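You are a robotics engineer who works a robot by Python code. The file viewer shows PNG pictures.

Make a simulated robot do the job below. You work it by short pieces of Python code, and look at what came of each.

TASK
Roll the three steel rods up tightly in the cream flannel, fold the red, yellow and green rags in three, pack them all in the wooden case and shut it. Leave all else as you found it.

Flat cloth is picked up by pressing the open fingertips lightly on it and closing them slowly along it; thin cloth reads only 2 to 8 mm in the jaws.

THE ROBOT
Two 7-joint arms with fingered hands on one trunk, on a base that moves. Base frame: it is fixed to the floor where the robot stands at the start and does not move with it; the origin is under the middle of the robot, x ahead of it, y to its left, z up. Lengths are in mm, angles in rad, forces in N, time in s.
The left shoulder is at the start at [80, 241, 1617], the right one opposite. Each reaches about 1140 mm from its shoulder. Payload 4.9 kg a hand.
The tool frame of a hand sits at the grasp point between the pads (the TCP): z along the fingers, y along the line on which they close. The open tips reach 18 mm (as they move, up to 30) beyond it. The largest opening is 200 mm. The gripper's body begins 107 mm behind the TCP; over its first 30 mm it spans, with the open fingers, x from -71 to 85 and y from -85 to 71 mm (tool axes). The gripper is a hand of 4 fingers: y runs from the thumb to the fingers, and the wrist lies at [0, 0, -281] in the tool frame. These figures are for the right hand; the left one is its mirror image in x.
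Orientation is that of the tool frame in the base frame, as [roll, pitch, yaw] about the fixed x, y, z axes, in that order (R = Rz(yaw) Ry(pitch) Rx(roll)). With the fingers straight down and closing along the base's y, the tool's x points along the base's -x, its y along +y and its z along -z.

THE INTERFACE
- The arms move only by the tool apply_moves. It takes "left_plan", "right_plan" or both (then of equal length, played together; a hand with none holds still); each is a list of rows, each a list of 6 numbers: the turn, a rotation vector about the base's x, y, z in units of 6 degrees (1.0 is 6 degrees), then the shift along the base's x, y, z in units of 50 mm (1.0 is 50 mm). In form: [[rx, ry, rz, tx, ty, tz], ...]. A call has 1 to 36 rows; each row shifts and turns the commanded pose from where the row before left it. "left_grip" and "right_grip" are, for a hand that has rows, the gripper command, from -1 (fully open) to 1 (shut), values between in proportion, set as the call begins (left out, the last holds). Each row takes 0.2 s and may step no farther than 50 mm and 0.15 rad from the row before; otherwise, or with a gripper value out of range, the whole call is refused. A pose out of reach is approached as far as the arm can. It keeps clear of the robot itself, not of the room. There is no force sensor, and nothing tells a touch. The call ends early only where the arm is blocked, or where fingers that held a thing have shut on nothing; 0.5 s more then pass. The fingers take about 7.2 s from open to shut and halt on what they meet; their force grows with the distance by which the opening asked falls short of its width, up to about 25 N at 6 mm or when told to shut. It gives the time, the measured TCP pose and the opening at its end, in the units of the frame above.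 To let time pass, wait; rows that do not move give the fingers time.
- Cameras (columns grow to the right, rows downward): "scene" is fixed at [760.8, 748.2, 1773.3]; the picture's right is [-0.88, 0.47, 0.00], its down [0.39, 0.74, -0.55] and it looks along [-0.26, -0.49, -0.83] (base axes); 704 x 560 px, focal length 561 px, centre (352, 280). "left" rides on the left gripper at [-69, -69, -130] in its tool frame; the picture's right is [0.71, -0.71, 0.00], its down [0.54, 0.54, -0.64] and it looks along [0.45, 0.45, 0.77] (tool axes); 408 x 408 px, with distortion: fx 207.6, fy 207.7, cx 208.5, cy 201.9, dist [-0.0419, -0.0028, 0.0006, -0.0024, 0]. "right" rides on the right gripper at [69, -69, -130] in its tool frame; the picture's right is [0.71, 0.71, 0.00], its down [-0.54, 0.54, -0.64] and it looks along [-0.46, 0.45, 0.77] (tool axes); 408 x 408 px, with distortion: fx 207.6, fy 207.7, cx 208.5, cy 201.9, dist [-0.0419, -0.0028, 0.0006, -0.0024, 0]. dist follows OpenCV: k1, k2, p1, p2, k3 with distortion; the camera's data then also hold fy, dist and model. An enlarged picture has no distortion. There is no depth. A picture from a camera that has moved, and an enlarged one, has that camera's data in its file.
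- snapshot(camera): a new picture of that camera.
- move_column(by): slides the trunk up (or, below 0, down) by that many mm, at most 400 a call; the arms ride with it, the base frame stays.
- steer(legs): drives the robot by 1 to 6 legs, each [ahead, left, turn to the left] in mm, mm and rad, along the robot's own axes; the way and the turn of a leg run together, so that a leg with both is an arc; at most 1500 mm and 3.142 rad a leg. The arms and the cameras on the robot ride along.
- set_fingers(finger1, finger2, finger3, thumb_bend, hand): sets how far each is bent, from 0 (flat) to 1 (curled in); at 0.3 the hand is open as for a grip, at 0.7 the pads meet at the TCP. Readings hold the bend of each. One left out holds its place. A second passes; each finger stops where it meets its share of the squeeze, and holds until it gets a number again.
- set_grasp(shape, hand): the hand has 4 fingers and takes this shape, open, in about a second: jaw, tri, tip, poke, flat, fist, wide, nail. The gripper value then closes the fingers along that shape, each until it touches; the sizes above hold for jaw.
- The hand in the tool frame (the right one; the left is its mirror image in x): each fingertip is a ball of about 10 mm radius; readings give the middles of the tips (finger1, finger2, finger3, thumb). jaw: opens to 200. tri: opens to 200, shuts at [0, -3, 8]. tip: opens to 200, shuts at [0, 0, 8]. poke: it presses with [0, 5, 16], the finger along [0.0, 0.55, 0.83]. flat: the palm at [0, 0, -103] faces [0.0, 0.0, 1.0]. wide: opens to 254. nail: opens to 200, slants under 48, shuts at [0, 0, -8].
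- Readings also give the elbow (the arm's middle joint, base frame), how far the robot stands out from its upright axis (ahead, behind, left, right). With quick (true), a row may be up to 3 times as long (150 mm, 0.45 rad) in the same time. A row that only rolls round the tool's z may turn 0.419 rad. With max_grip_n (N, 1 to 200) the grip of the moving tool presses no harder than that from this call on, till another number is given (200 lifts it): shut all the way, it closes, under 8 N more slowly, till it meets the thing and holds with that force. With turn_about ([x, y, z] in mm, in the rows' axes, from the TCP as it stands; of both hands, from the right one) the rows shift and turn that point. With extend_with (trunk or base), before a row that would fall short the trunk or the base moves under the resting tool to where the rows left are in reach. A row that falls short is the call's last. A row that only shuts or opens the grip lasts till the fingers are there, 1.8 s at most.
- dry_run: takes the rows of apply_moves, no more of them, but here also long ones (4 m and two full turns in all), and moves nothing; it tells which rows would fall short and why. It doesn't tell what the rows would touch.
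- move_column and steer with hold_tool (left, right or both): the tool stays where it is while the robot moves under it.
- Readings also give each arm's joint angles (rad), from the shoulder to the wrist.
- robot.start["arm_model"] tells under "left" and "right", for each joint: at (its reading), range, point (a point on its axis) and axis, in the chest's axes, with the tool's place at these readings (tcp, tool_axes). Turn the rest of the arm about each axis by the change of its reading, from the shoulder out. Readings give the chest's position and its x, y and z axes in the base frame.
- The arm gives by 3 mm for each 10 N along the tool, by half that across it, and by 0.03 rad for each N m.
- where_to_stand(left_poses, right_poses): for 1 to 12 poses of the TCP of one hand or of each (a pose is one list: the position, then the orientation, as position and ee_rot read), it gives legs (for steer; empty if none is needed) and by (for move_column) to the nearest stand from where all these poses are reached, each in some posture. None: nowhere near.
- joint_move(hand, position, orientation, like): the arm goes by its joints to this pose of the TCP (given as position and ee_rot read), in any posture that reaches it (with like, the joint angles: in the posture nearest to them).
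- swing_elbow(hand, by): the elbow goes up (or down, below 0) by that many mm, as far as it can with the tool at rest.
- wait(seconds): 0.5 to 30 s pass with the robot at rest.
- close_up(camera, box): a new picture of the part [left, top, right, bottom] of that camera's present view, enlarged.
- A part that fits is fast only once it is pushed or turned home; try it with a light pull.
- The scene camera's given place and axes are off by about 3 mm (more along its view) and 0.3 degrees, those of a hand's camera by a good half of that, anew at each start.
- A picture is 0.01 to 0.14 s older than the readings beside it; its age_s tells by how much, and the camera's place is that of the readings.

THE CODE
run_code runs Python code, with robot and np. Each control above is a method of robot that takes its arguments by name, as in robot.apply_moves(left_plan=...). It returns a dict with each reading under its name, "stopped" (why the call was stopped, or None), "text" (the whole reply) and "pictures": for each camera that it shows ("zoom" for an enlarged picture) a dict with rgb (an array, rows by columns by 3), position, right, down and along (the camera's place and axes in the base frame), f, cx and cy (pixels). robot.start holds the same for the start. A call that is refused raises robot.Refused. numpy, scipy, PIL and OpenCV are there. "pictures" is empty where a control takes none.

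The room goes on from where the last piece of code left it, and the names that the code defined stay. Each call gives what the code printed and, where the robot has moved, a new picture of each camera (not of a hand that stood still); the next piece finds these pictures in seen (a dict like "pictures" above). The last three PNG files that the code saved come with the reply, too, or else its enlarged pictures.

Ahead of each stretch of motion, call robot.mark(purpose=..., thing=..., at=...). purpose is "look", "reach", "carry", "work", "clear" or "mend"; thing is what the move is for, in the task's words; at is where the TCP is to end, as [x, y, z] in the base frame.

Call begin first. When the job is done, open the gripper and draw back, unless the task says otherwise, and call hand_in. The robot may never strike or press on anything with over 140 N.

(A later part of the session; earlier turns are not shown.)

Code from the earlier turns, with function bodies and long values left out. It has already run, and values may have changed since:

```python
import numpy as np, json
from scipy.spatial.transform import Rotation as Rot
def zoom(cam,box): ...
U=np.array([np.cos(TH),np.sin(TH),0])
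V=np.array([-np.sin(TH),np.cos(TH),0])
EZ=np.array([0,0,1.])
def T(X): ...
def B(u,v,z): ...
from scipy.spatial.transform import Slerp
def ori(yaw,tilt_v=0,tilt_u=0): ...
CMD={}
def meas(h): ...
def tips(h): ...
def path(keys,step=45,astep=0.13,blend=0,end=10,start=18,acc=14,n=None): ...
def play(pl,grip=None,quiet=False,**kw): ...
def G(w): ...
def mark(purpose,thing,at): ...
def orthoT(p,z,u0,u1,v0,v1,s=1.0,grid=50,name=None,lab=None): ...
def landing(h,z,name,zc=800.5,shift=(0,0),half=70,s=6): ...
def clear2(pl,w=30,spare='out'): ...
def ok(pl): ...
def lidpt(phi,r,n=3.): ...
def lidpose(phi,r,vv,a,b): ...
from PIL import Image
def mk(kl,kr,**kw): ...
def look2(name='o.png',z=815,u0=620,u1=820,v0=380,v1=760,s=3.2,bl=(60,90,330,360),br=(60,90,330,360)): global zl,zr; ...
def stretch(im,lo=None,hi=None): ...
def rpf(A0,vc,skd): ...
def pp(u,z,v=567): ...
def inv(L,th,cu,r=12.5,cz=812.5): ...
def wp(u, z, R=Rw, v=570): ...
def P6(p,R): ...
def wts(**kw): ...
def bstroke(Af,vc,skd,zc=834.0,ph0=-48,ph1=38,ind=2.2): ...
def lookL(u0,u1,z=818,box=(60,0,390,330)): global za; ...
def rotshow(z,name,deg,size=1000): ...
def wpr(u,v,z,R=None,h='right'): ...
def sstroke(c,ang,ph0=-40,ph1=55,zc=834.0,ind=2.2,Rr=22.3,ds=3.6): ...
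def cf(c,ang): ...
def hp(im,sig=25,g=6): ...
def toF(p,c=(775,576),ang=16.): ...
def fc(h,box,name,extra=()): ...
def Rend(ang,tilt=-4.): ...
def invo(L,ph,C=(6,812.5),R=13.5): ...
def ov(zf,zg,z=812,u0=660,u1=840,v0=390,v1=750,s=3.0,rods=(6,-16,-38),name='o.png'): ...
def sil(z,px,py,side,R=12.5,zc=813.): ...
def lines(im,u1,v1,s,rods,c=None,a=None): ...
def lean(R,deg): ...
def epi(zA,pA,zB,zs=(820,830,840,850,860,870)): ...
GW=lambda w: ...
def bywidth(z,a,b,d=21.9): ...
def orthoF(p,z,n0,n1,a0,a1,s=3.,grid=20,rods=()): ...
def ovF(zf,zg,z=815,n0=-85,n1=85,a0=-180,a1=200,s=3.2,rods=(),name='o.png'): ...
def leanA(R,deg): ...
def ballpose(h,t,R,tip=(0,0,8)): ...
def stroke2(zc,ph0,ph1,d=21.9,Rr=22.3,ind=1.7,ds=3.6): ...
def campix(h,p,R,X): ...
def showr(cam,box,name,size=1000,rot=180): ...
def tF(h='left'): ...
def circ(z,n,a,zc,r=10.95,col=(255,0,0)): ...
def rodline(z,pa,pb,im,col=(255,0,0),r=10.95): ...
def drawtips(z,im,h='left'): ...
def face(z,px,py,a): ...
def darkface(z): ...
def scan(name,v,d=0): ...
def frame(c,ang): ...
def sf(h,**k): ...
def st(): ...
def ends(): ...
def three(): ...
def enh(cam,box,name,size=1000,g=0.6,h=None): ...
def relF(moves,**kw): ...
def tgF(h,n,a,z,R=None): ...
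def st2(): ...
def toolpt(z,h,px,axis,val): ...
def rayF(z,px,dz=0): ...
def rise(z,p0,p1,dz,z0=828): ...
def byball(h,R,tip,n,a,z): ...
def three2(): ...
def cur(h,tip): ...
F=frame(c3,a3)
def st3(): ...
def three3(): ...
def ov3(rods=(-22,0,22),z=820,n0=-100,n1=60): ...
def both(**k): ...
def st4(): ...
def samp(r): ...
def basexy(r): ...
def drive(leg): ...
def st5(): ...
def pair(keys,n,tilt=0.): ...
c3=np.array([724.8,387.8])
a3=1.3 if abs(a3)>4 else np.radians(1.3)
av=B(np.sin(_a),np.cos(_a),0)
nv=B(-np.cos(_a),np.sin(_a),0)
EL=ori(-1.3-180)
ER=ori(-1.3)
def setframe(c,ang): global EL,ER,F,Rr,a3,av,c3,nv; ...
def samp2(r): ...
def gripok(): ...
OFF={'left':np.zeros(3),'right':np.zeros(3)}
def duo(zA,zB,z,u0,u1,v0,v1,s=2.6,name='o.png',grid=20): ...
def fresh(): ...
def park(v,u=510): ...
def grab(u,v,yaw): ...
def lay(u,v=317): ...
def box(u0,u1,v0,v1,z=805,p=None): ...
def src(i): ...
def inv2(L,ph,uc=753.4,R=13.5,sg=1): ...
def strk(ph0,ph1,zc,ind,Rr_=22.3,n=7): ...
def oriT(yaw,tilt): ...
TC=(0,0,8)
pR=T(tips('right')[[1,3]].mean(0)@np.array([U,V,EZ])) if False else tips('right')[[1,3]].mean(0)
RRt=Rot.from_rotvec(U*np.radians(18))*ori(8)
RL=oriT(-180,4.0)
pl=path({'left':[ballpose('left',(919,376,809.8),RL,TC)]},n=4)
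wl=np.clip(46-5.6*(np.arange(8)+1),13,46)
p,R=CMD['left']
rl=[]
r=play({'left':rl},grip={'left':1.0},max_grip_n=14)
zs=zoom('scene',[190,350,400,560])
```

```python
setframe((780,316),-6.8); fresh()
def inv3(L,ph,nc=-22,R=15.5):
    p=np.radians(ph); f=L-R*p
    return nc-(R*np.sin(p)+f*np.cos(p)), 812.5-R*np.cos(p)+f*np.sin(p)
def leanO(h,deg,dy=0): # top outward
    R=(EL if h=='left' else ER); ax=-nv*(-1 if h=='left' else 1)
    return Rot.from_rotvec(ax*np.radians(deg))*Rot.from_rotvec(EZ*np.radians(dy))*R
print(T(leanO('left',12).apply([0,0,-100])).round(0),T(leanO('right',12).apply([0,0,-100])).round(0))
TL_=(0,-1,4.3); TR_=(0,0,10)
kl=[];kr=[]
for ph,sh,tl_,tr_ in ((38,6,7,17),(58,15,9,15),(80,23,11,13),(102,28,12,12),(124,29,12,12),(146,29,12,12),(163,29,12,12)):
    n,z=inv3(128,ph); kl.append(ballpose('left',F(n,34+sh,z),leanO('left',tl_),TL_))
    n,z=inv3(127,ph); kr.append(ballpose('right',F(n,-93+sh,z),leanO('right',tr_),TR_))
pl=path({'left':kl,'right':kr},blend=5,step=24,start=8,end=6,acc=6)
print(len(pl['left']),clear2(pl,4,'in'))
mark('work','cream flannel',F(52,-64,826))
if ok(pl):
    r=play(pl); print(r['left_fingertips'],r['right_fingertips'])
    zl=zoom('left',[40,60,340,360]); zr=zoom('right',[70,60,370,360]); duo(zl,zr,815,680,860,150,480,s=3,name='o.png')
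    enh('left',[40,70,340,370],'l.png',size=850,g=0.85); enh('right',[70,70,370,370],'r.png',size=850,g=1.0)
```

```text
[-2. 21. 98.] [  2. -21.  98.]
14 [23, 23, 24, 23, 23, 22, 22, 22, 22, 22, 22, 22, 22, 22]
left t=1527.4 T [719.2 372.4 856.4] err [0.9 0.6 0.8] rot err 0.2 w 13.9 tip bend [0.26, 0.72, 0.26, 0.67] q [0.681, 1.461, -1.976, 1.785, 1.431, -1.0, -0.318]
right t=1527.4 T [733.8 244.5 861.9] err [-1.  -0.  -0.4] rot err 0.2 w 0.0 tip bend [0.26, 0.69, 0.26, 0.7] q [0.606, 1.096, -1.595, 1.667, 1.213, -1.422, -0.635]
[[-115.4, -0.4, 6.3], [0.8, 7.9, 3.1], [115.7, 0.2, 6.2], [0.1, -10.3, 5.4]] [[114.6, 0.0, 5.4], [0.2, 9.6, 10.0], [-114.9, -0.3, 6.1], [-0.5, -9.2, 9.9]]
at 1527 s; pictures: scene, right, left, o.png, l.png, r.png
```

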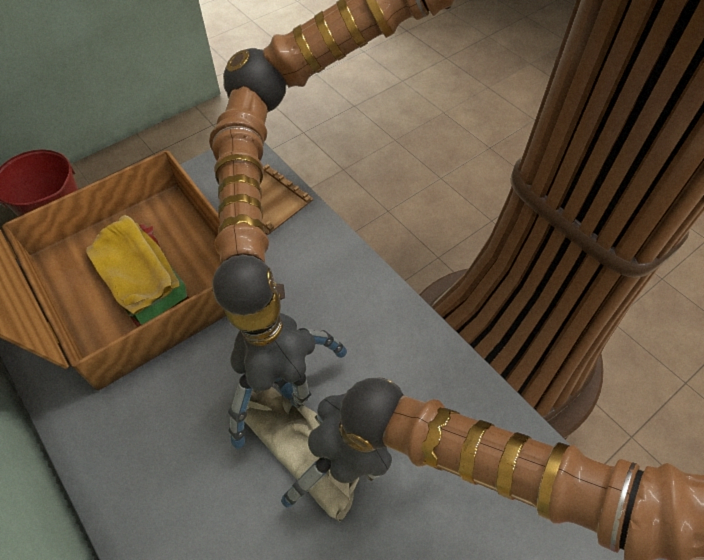

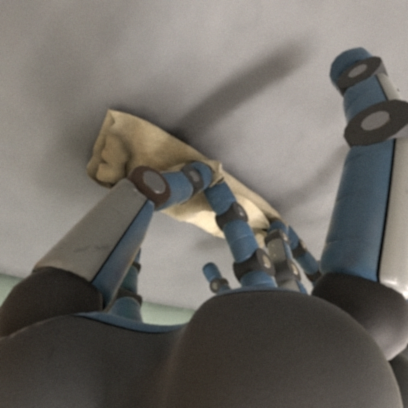

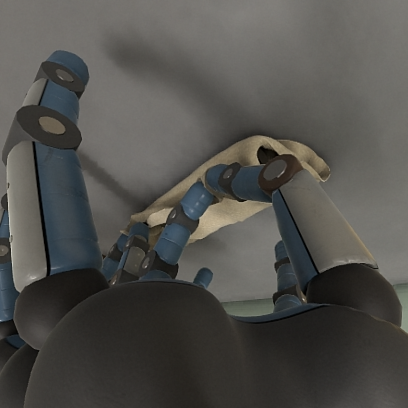

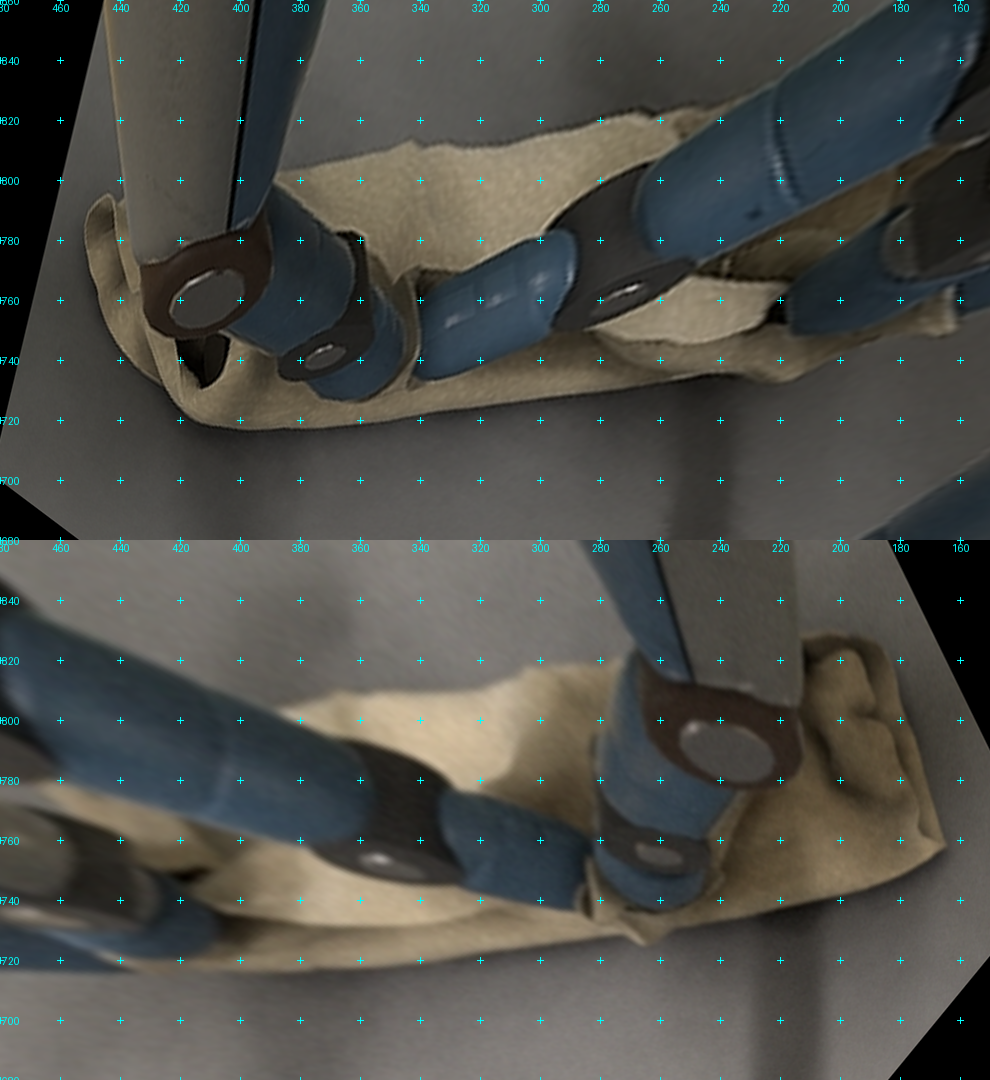

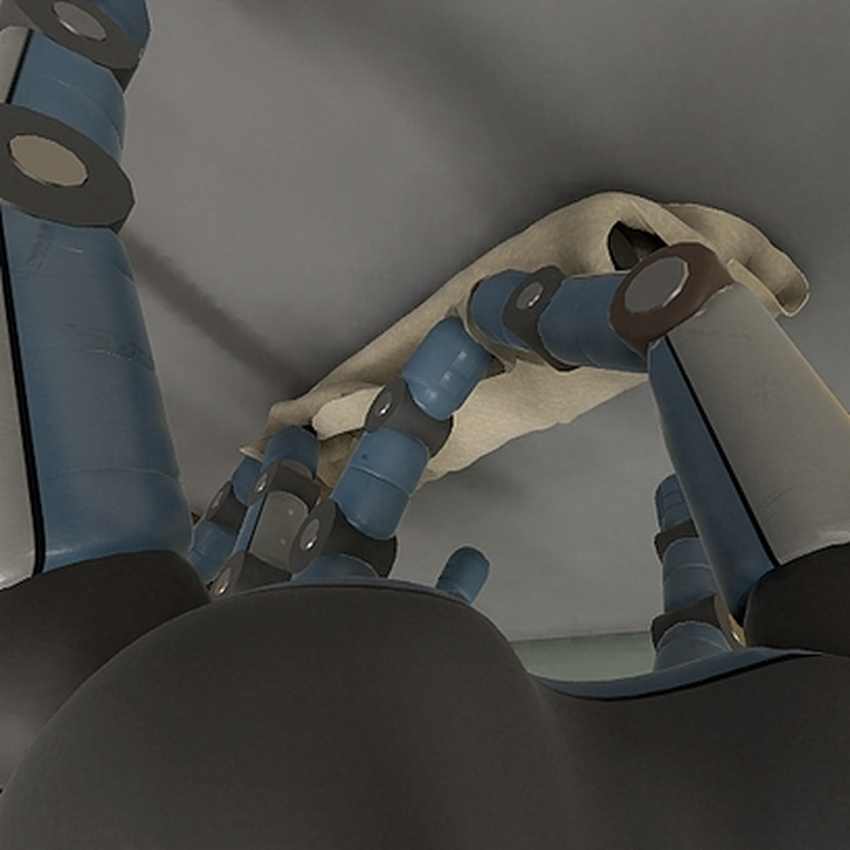

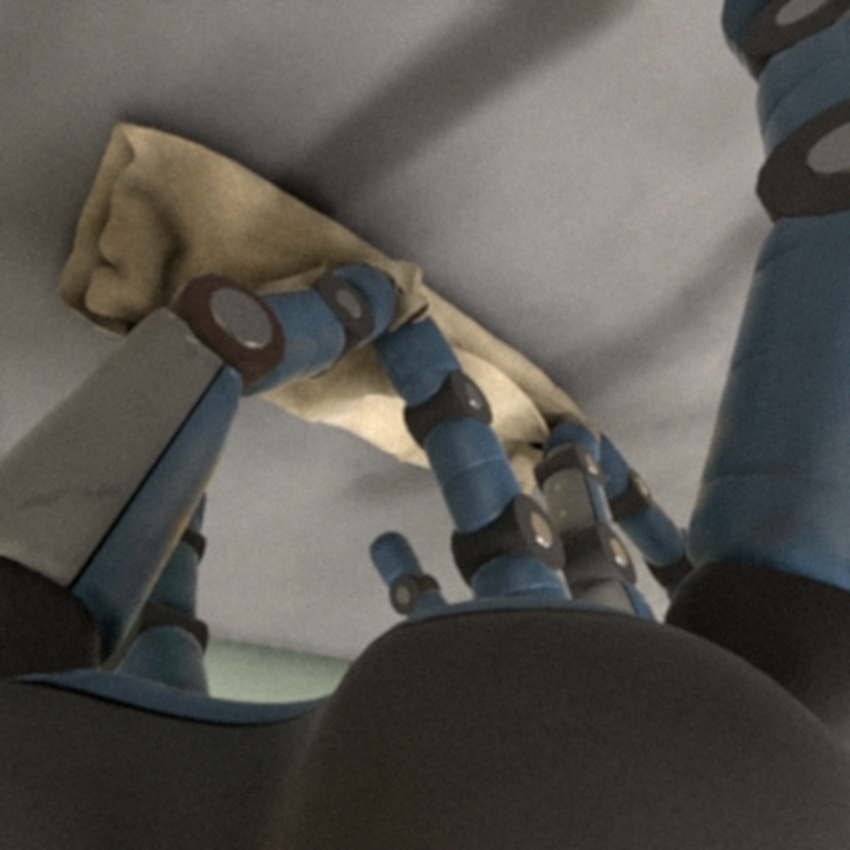

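```python
zs=zoom('scene',[220,370,380,530]); Image.fromarray(zs['rgb']).resize((1000,1000),Image.LANCZOS).save('s0.png'); orthoT(zs,815,680,860,150,480,s=3.2,grid=20,name='s.png')
```

```text
at 1527 s; pictures: s0.png, s.png
```

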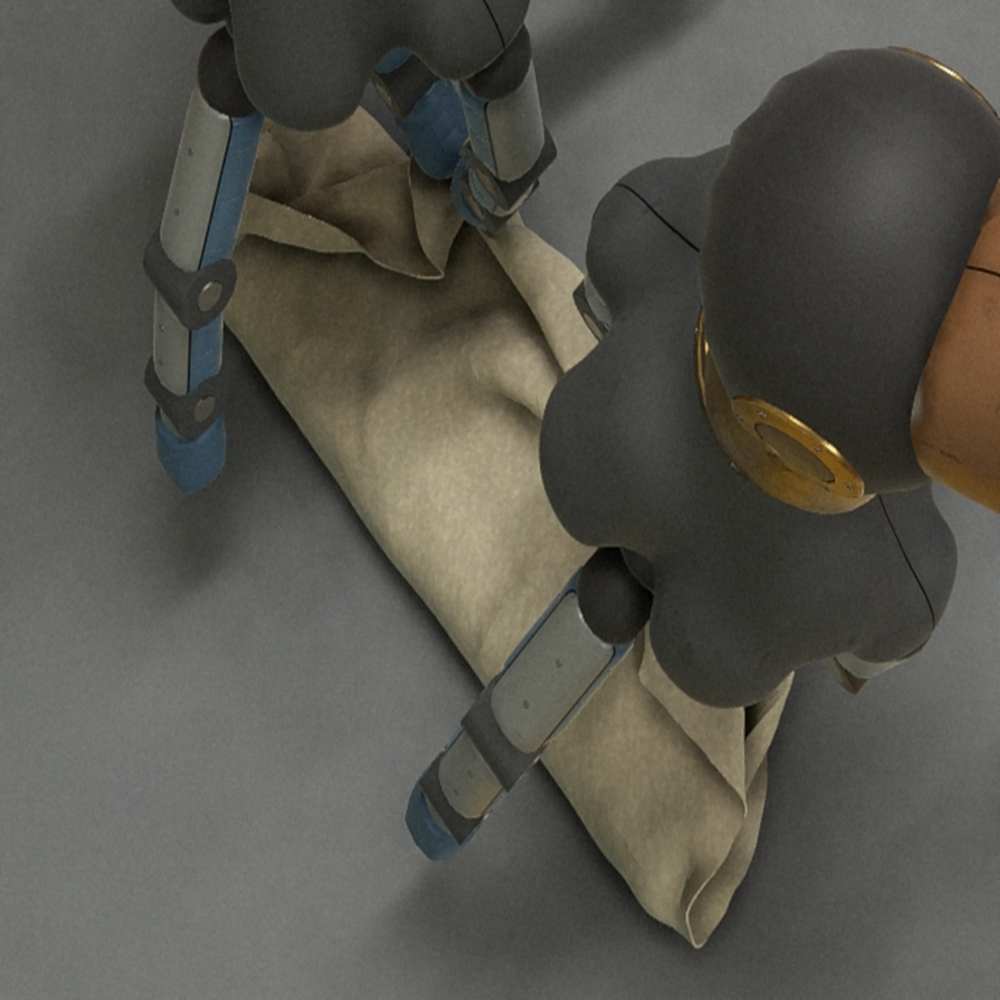

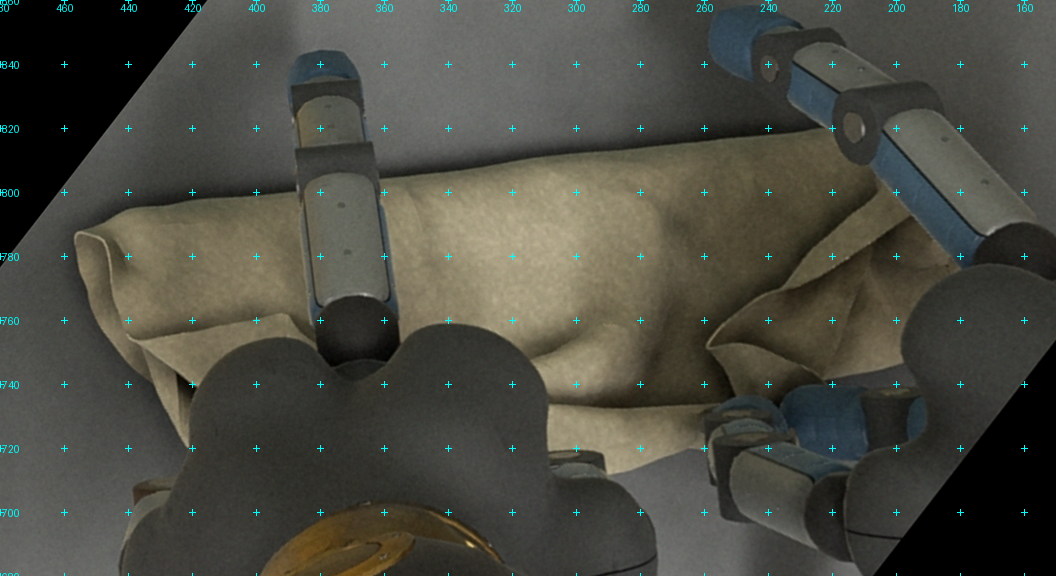

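```python
def tl2_(h,deg,lean=12): return Rot.from_rotvec(av*np.radians(-deg))*leanO(h,lean)
print(T(tl2_('left',5).apply([115,0,0])).round(1),T(tl2_('left',5).apply([-115,0,0])).round(1))
kl=[ballpose('left',F(66,63,840),tl2_('left',3),TL_),ballpose('left',F(77,63,832),tl2_('left',6),TL_)]
kr=[ballpose('right',F(66,-64,840),tl2_('right',2),TR_),ballpose('right',F(77,-64,831),tl2_('right',4),TR_)]
pl=path({'left':kl,'right':kr},blend=3,step=9,start=5,end=4,acc=3)
if ok(pl):
    r=play(pl); print(tips('left').round(1),tips('right').round(1))
    zl=zoom('left',[40,60,340,360]); zr=zoom('right',[70,60,370,360]); duo(zl,zr,813,660,840,150,480,s=3,name='o.png')
    zs=zoom('scene',[220,370,380,530]); Image.fromarray(zs['rgb']).resize((1000,1000),Image.LANCZOS).save('s0.png'); orthoT(zs,815,660,840,150,480,s=3.2,grid=20,name='s.png')
```

```text
[113.8  13.6  10. ] [-113.8  -13.6  -10. ]
left t=1528.9 T [695.7 369.8 836.2] err [1.  0.8 0.5] rot err 0.3 w 13.9 tip bend [0.26, 0.72, 0.26, 0.67] q [0.7, 1.452, -2.039, 1.901, 1.206, -0.953, -0.136]
right t=1528.9 T [709.9 241.1 841.3] err [-0.2 -0.5 -0.4] rot err 0.3 w 0.0 tip bend [0.26, 0.69, 0.26, 0.7] q [0.672, 1.065, -1.669, 1.772, 1.107, -1.374, -0.579]
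[[582.4 355.4 818.6]
 [697.6 361.5 834.9]
 [810.8 381.9 841.6]
 [695.5 378.7 828.8]] [[596.5 228.9 828.2]
 [708.9 252.5 833.5]
 [824.  255.4 843.1]
 [711.9 234.3 829.8]]
at 1529 s; pictures: scene, right, left, o.png, s0.png, s.png
```

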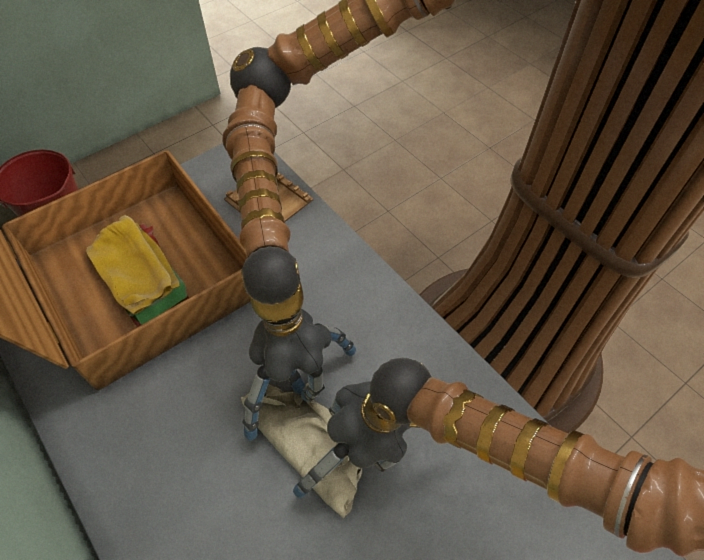

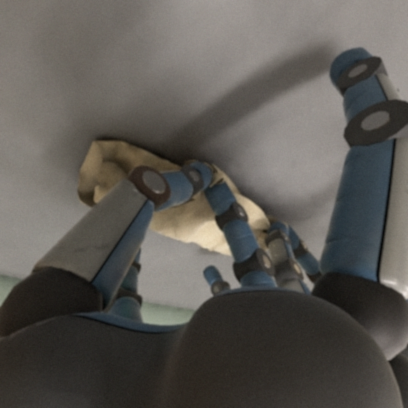

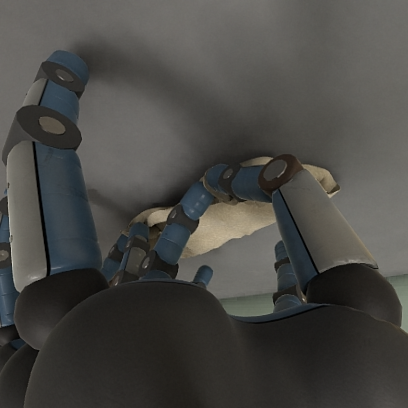

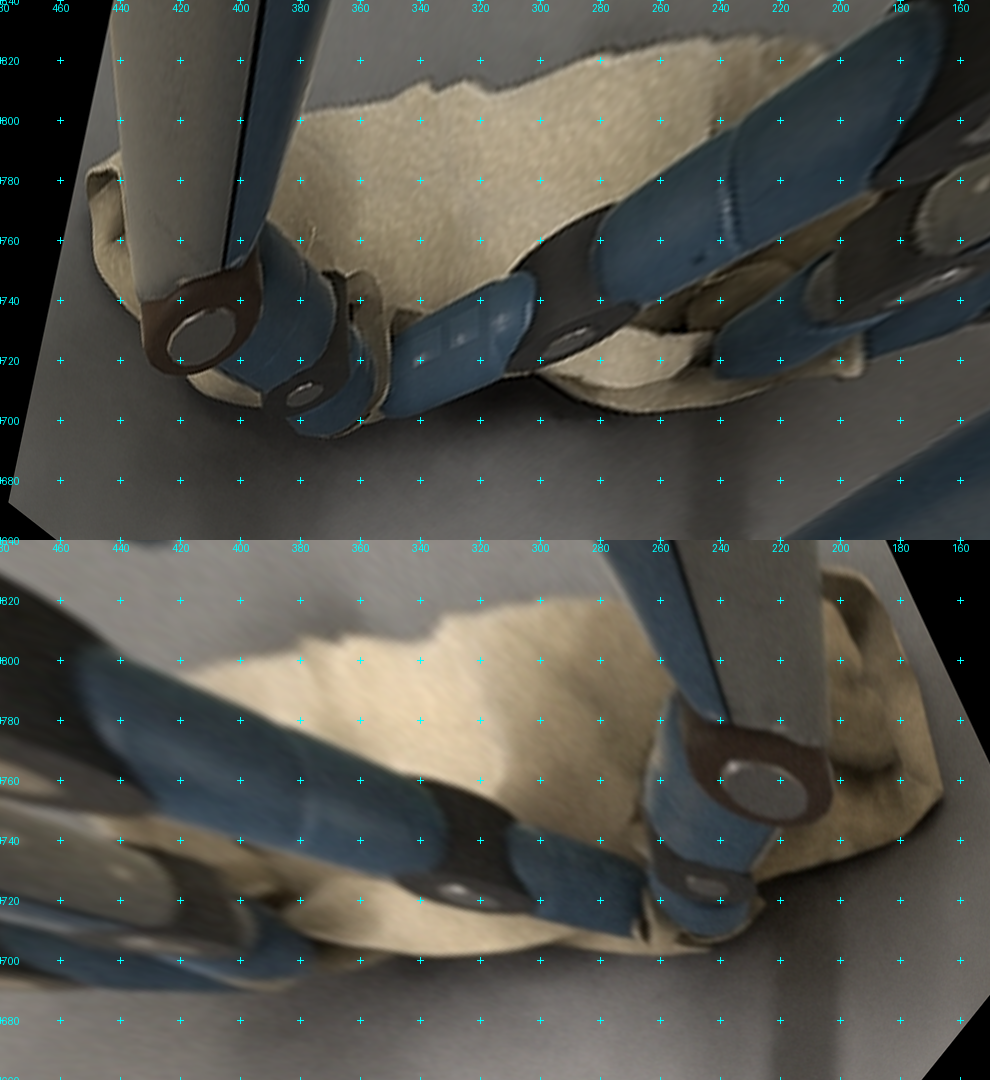

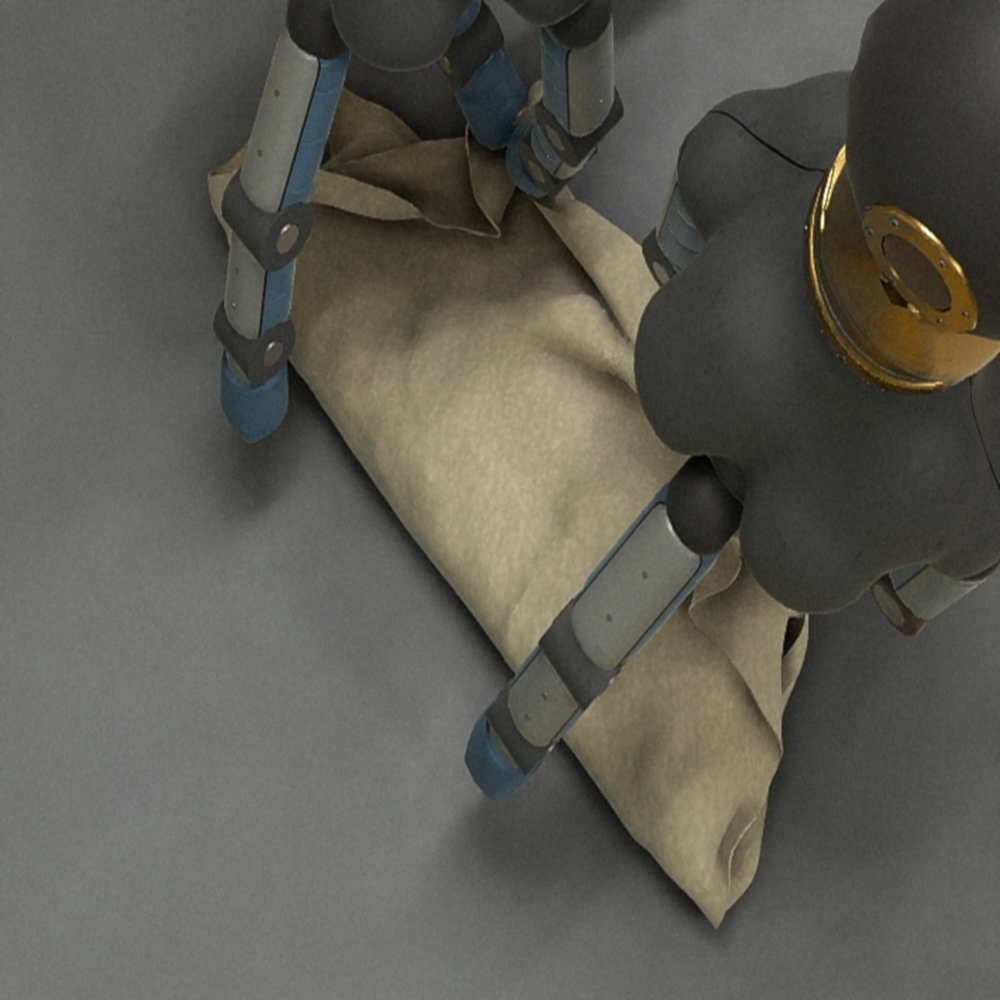

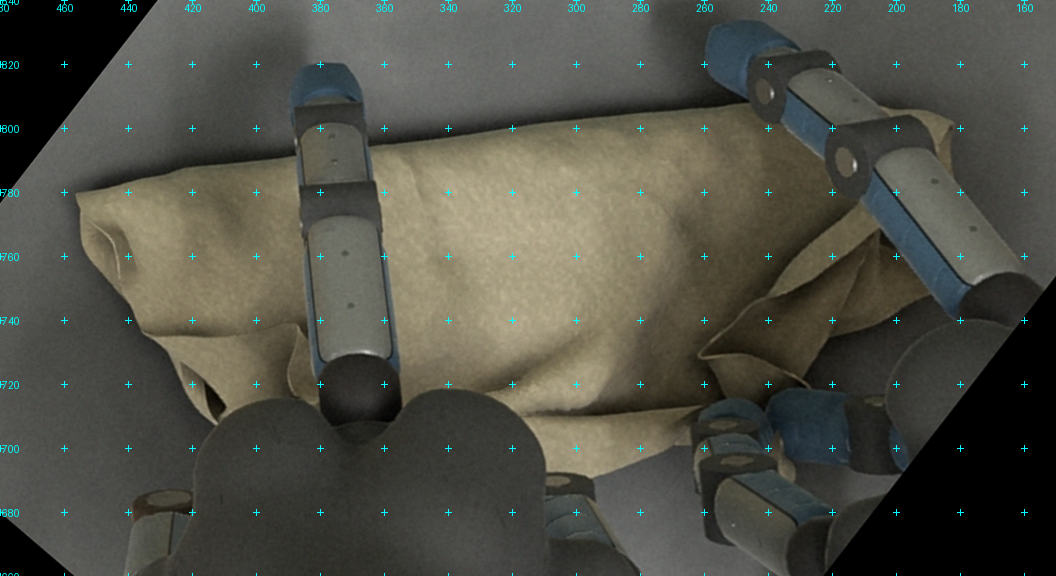

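```python
kl=[];kr=[]
for ph,t in ((160,3),(135,0),(112,0),(92,0)):
    n,z=inv3(128,ph,nc=-5); kl.append(ballpose('left',F(n,63,z),tl2_('left',t),TL_)); kr.append(ballpose('right',F(n,-64,z),tl2_('right',t),TR_))
pl=path({'left':kl,'right':kr},blend=5,step=22,start=8,end=6,acc=6)
mark('look','cream flannel',F(n,-64,z+10))
if ok(pl):
    r=play(pl); print(r['left_fingertips'],r['right_fingertips'])
    zl=zoom('left',[100,50,380,330]); zr=zoom('right',[30,50,310,330]); duo(zl,zr,813,680,830,150,480,s=3.3,name='o.png')
    enh('left',[150,50,340,240],'l.png',size=950,g=0.8); enh('right',[80,50,330,300],'r.png',size=850,g=1.0)
```

```text
left t=1531.2 T [789.2 380.6 920.8] err [0.7 0.5 1. ] rot err 0.2 w 13.9 tip bend [0.26, 0.72, 0.26, 0.67] q [0.639, 1.527, -1.871, 1.639, 1.597, -1.08, -0.471]
right t=1531.2 T [803.7 253.2 926.4] err [-0.2  0.4 -0.4] rot err 0.3 w 0.0 tip bend [0.26, 0.69, 0.26, 0.7] q [0.489, 1.199, -1.475, 1.492, 1.323, -1.471, -0.719]
[[-115.4, -0.4, 6.3], [0.8, 7.9, 3.1], [115.7, 0.2, 6.2], [0.1, -10.3, 5.4]] [[114.6, 0.0, 5.4], [0.2, 9.6, 10.0], [-114.9, -0.3, 6.1], [-0.5, -9.2, 9.9]]
at 1531 s; pictures: scene, right, left, o.png, l.png, r.png
```

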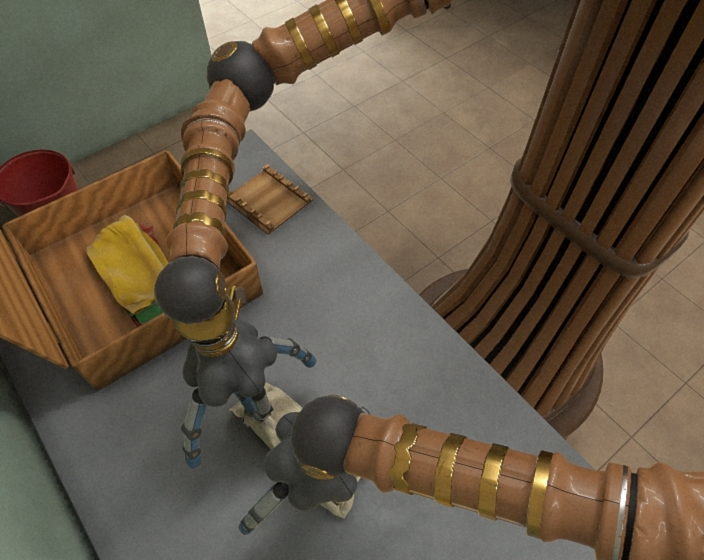

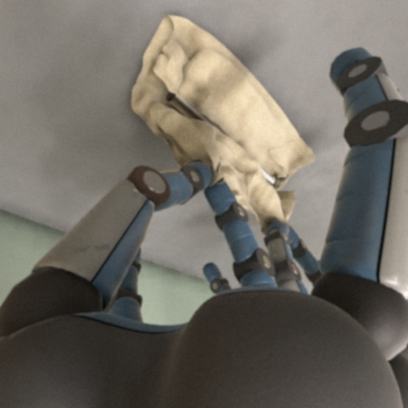

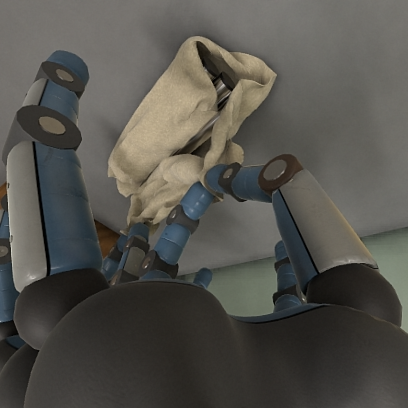

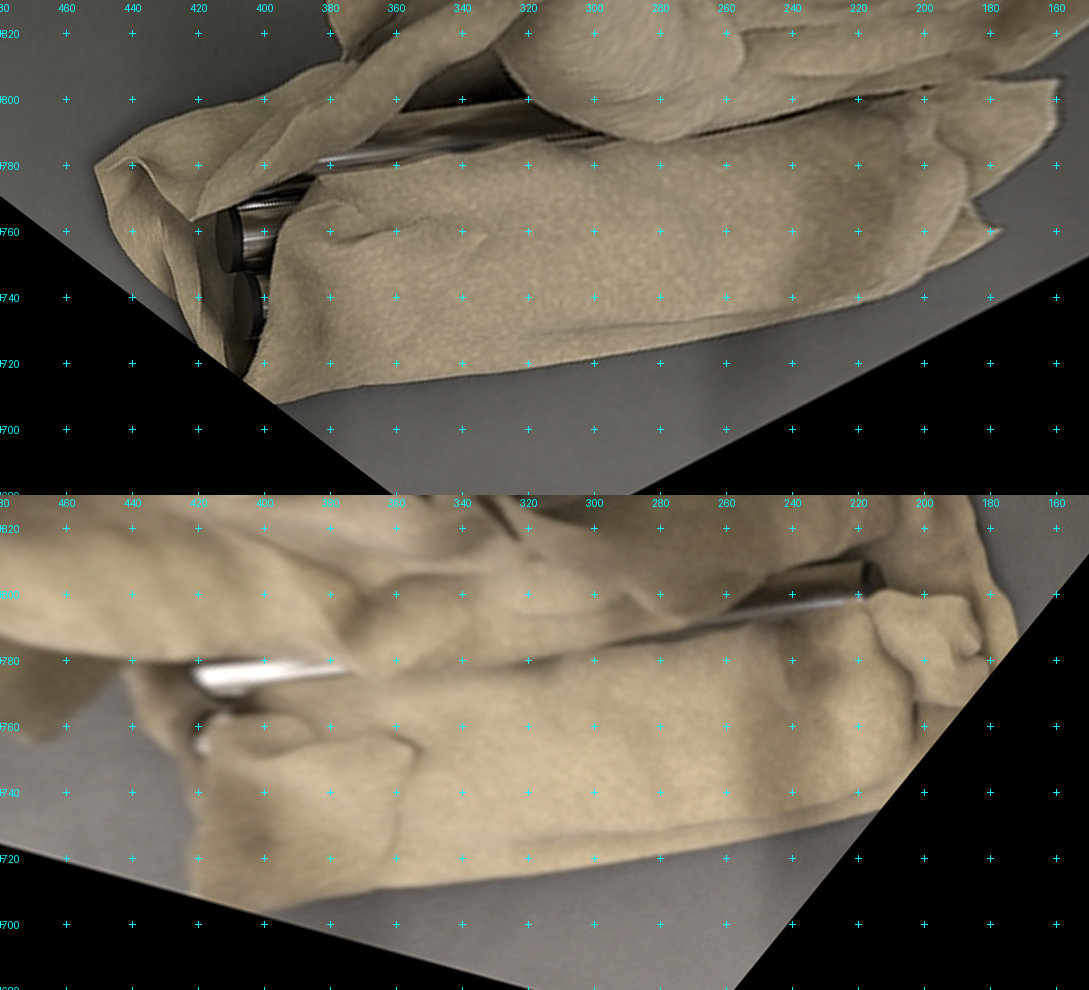

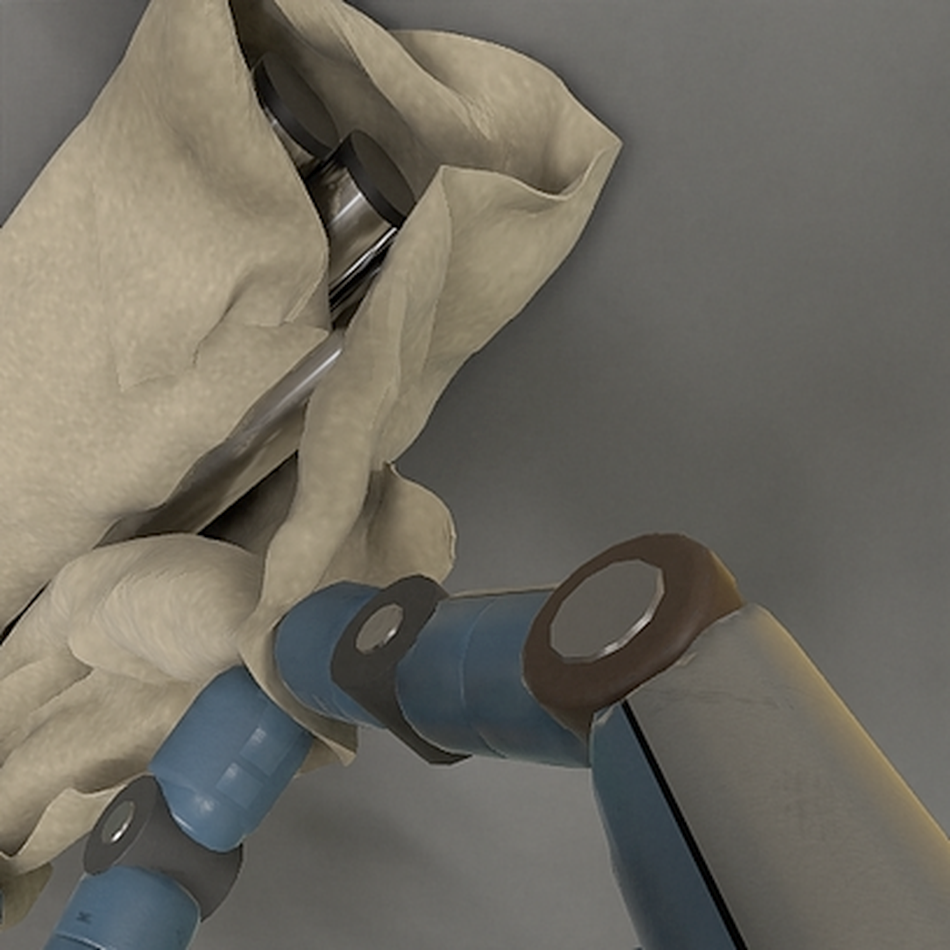

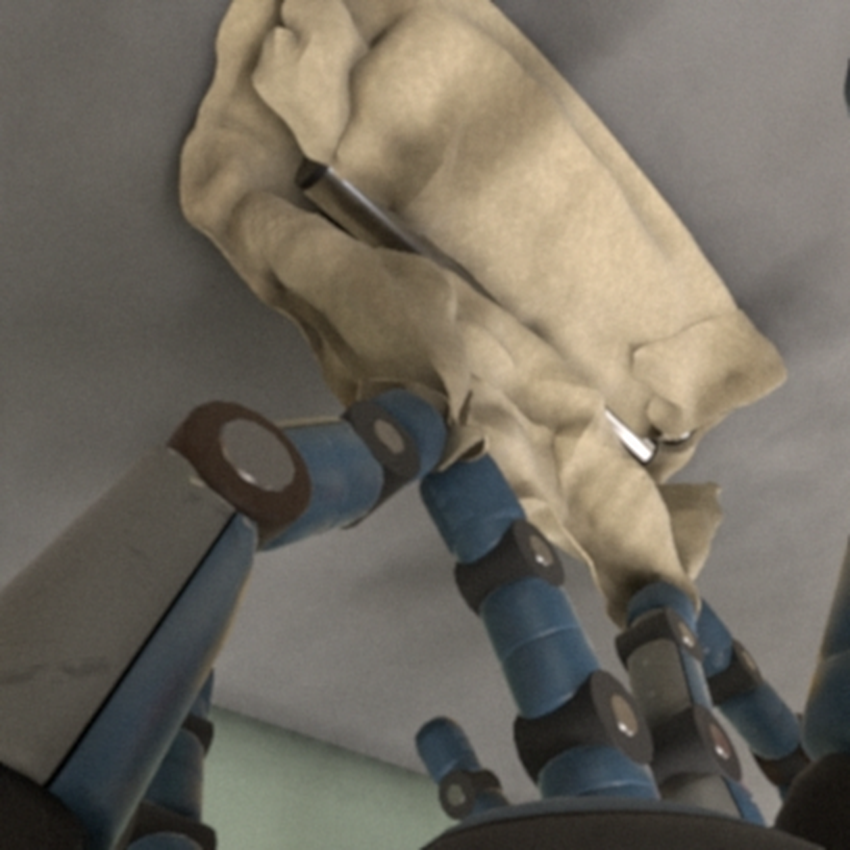

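```python
SL=(-115.4,-0.4,6.3); SR=(114.6,0,5.4)
def sp(n,z,t): return ballpose('left',F(n,63,z),tl2_('left',t),SL),ballpose('right',F(n,-64,z),tl2_('right',t),SR)
fresh()
K=[sp(84,850,24),sp(73,818,35),sp(68,813.5,36)]
plA=path({'left':[k[0] for k in K],'right':[k[1] for k in K]},blend=3,step=30,start=10,end=6,acc=8,astep=0.11)
seq=[(62,813.3,36),(57,813.5,36)]
for th,e,R_,t in ((8,2,22.3,36),(20,3,22.3,36),(32,3.8,22.3,36),(44,4.5,22.3,35),(56,5,22.4,34),(70,5,23.2,33),(90,5,24.3,31)):
    seq.append((34-e+R_*np.cos(np.radians(th)),812.5+R_*np.sin(np.radians(th)),t))
seq+=[(19,836.6,28),(9,836.6,24),(-1,836.6,20),(-11,836.6,15),(-20,835.8,11),(-27,833,8),(-29,840,6),(-22,858,2)]
K=[sp(*s) for s in seq]; pl={'left':plA['left']+[k[0] for k in K],'right':plA['right']+[k[1] for k in K]}
for i in range(len(pl['left'])):
    p,R=pl['right'][i]; q=T(p+OFF['right']+R.apply(TR_)); n_=toF(q,c3,a3)[0]; print(round(n_),round(q[2]),round(np.hypot(n_+12,q[2]-812.5)),end=' | ')
print(len(pl['left']),min(clear2(pl,4,'in')))
mark('mend','cream flannel',F(-135,-64,870))
if ok(pl):
    r=play(pl); print(r['left_fingertips'],r['right_fingertips'])
    zl=zoom('left',[0,0,300,300]); zr=zoom('right',[108,0,408,300]); duo(zl,zr,813,700,900,150,480,s=3,name='o.png')
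    zs=zoom('scene',[220,370,380,530]); orthoT(zs,813,680,880,150,480,s=3.2,grid=20,name='s.png')
```

```text
-17 915 102 | -18 911 99 | -19 906 94 | -20 900 88 | -22 894 82 | -23 888 76 | -23 883 72 | -24 880 68 | -27 877 67 | -33 877 68 | -38 877 70 | -41 879 73 | -43 884 78 | -46 888 83 | -51 890 87 | -56 891 90 | -62 893 95 | -72 892 99 | -84 886 103 | -98 879 108 | -110 872 115 | -123 862 121 | -133 853 128 | -141 844 133 | -143 848 136 | -137 858 133 | 26 22
left t=1537.1 T [908.7 396.  868.1] err [0.9 0.8 0.8] rot err 0.3 w 13.9 tip bend [0.26, 0.72, 0.26, 0.67] q [0.459, 1.447, -1.892, 1.162, 1.703, -1.044, -0.785]
right t=1537.1 T [923.1 267.5 867.4] err [-0.2  0.5 -0.3] rot err 0.2 w 0.0 tip bend [0.26, 0.69, 0.26, 0.7] q [0.229, 1.213, -1.417, 0.915, 1.356, -1.323, -1.045]
[[-115.4, -0.4, 6.3], [0.8, 7.9, 3.1], [115.7, 0.2, 6.2], [0.1, -10.3, 5.4]] [[114.6, 0.0, 5.4], [0.2, 9.6, 10.0], [-114.9, -0.3, 6.1], [-0.5, -9.2, 9.9]]
at 1537 s; pictures: scene, right, left, o.png, s.png
```

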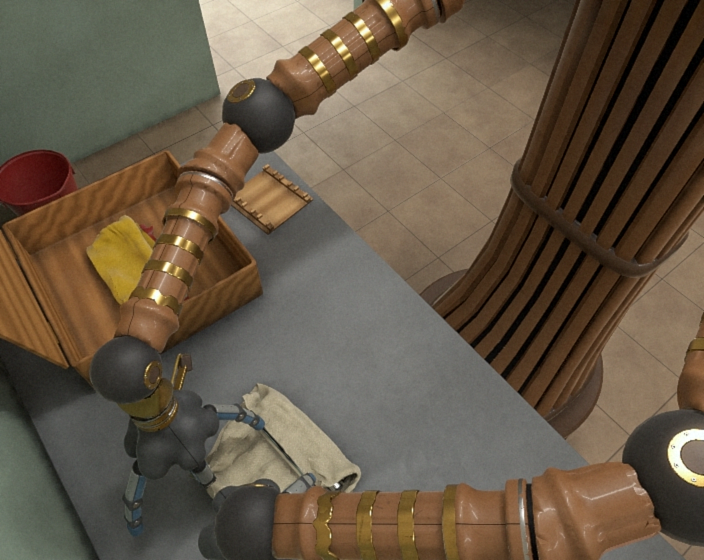

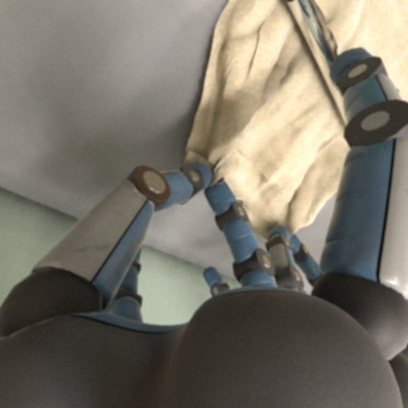

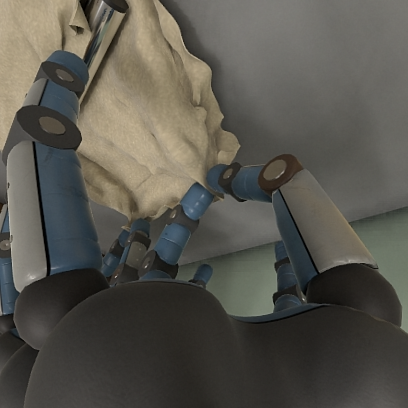

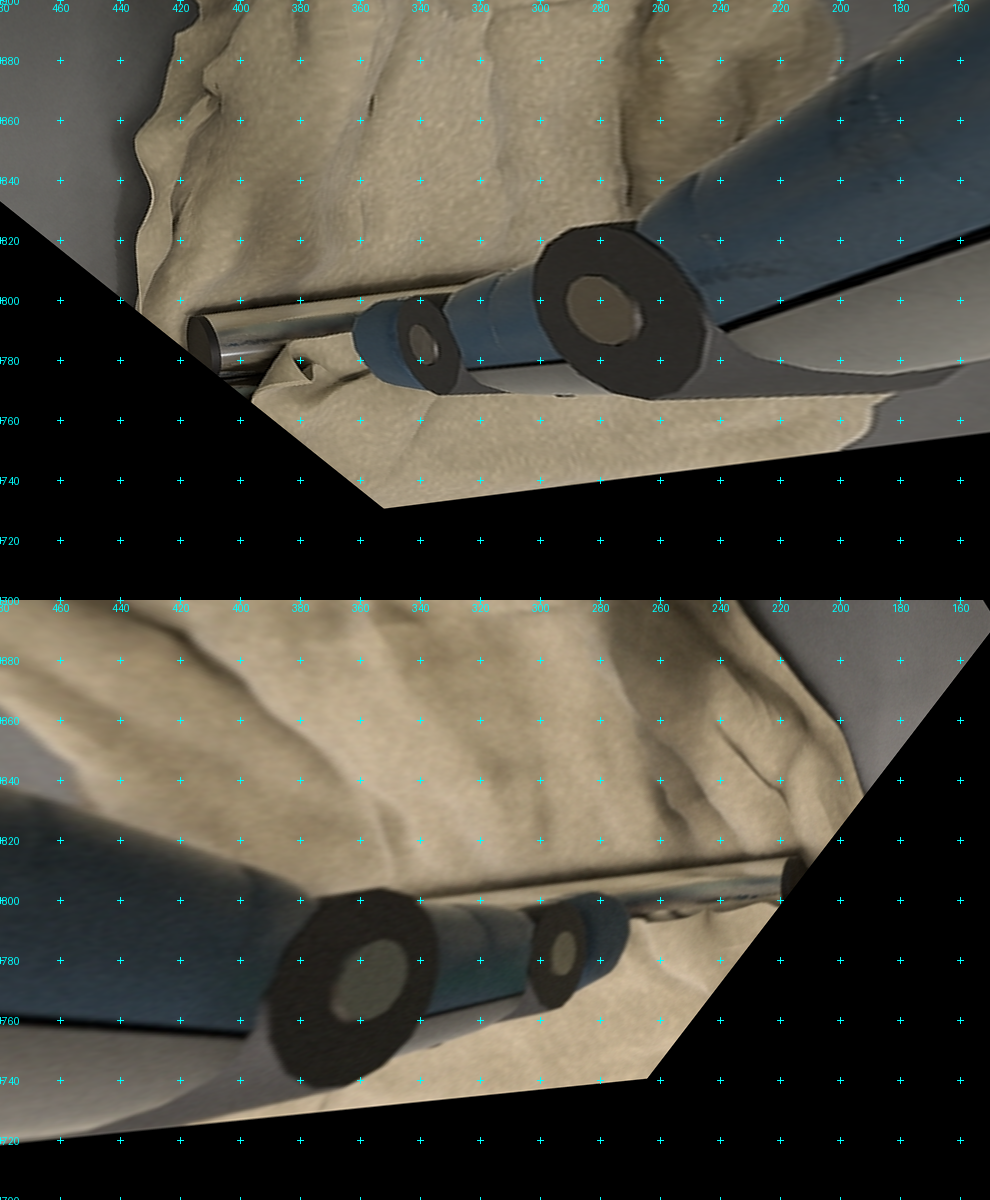

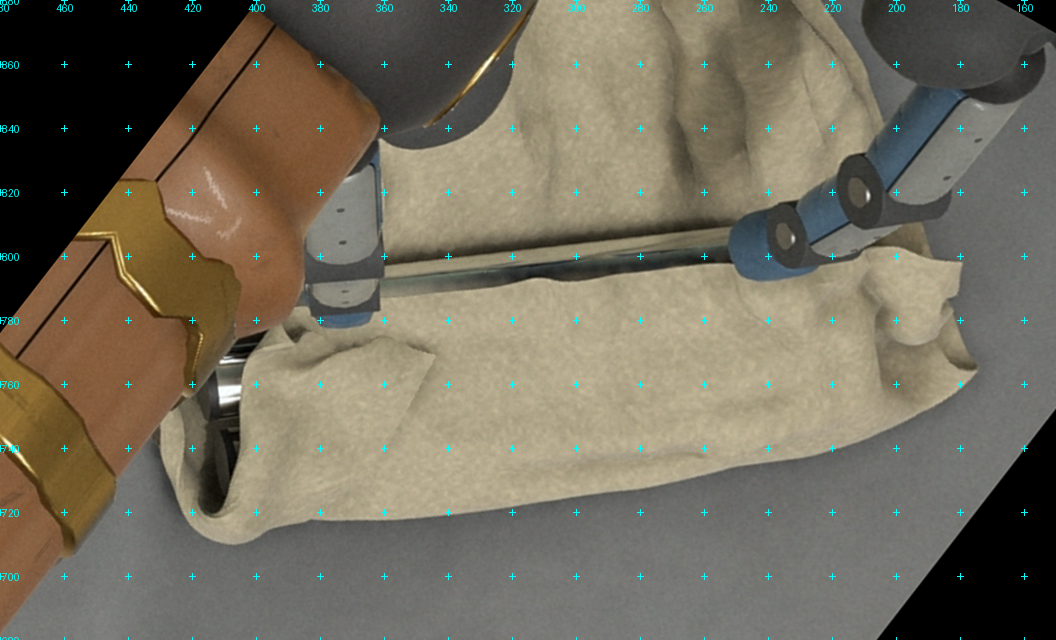

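```python
K=[sp(20,866,12),sp(66,848,28),sp(72,820,35),sp(65,812.3,36)]
plA=path({'left':[k[0] for k in K],'right':[k[1] for k in K]},blend=4,step=32,start=10,end=7,acc=9,astep=0.11)
seq=[(58,812.2,36),(53,812.3,36)]
for th,e,R_,t in ((7,4,21.8,36),(19,5.5,21.8,36),(31,6.8,21.8,36),(43,8,21.8,35),(55,9,21.9,34),(68,9.5,22.6,32),(90,9.5,24.1,29)):
    seq.append((33-e+R_*np.cos(np.radians(th)),812.5+R_*np.sin(np.radians(th)),t))
seq+=[(13,836.4,26),(3,836.4,22),(-7,836.4,18),(-17,836.4,13),(-26,835.5,9),(-32,833,6),(-30,842,4),(-20,858,2)]
K=[sp(*s) for s in seq]; pl={'left':plA['left']+[k[0] for k in K],'right':plA['right']+[k[1] for k in K]}
for i in range(len(pl['left'])):
    p,R=pl['right'][i]; q=T(p+OFF['right']+R.apply(TR_)); n_=toF(q,c3,a3)[0]; print(round(n_),round(q[2]),round(np.hypot(n_+19,q[2]-812.5)),end=' | ')
print(len(pl['left']),min(clear2(pl,4,'in')))
if ok(pl):
    r=play(pl); print(r['left_fingertips'],r['right_fingertips'])
    zl=zoom('left',[0,0,300,300]); zr=zoom('right',[108,0,408,300]); duo(zl,zr,813,700,900,150,480,s=3,name='o.png')
    zs=zoom('scene',[220,370,380,530]); orthoT(zs,813,680,880,150,480,s=3.2,grid=20,name='s.png')
```

```text
-129 862 121 | -116 871 113 | -95 884 104 | -75 889 95 | -56 894 89 | -37 897 86 | -29 887 76 | -27 880 68 | -30 876 65 | -37 876 66 | -42 876 68 | -45 879 71 | -47 883 76 | -50 887 81 | -56 889 85 | -61 891 89 | -68 890 92 | -79 888 97 | -92 883 101 | -105 875 106 | -117 868 113 | -130 858 120 | -140 849 126 | -146 841 130 | -145 846 130 | -135 858 124 | 26 22
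left t=1543.6 T [906.5 395.6 867.6] err [0.7 0.6 0.3] rot err 0.1 w 10.0 tip bend [0.27, 0.71, 0.26, 0.68] q [0.445, 1.48, -1.953, 1.164, 1.768, -1.004, -0.791]
right t=1543.6 T [920.3 266.8 867.2] err [-0.9 -0.  -0.5] rot err 0.2 w 0.0 tip bend [0.26, 0.69, 0.26, 0.7] q [0.234, 1.225, -1.454, 0.923, 1.388, -1.309, -1.037]
[[-115.2, 0.6, 5.7], [-0.7, 8.6, 5.1], [114.8, 0.3, 7.0], [0.4, -10.5, 6.1]] [[115.5, 0.1, 6.7], [0.2, 8.8, 11.1], [-116.5, 0.4, 5.6], [-0.4, -9.6, 10.0]]
at 1544 s; pictures: scene, left, o.png, s.png
```

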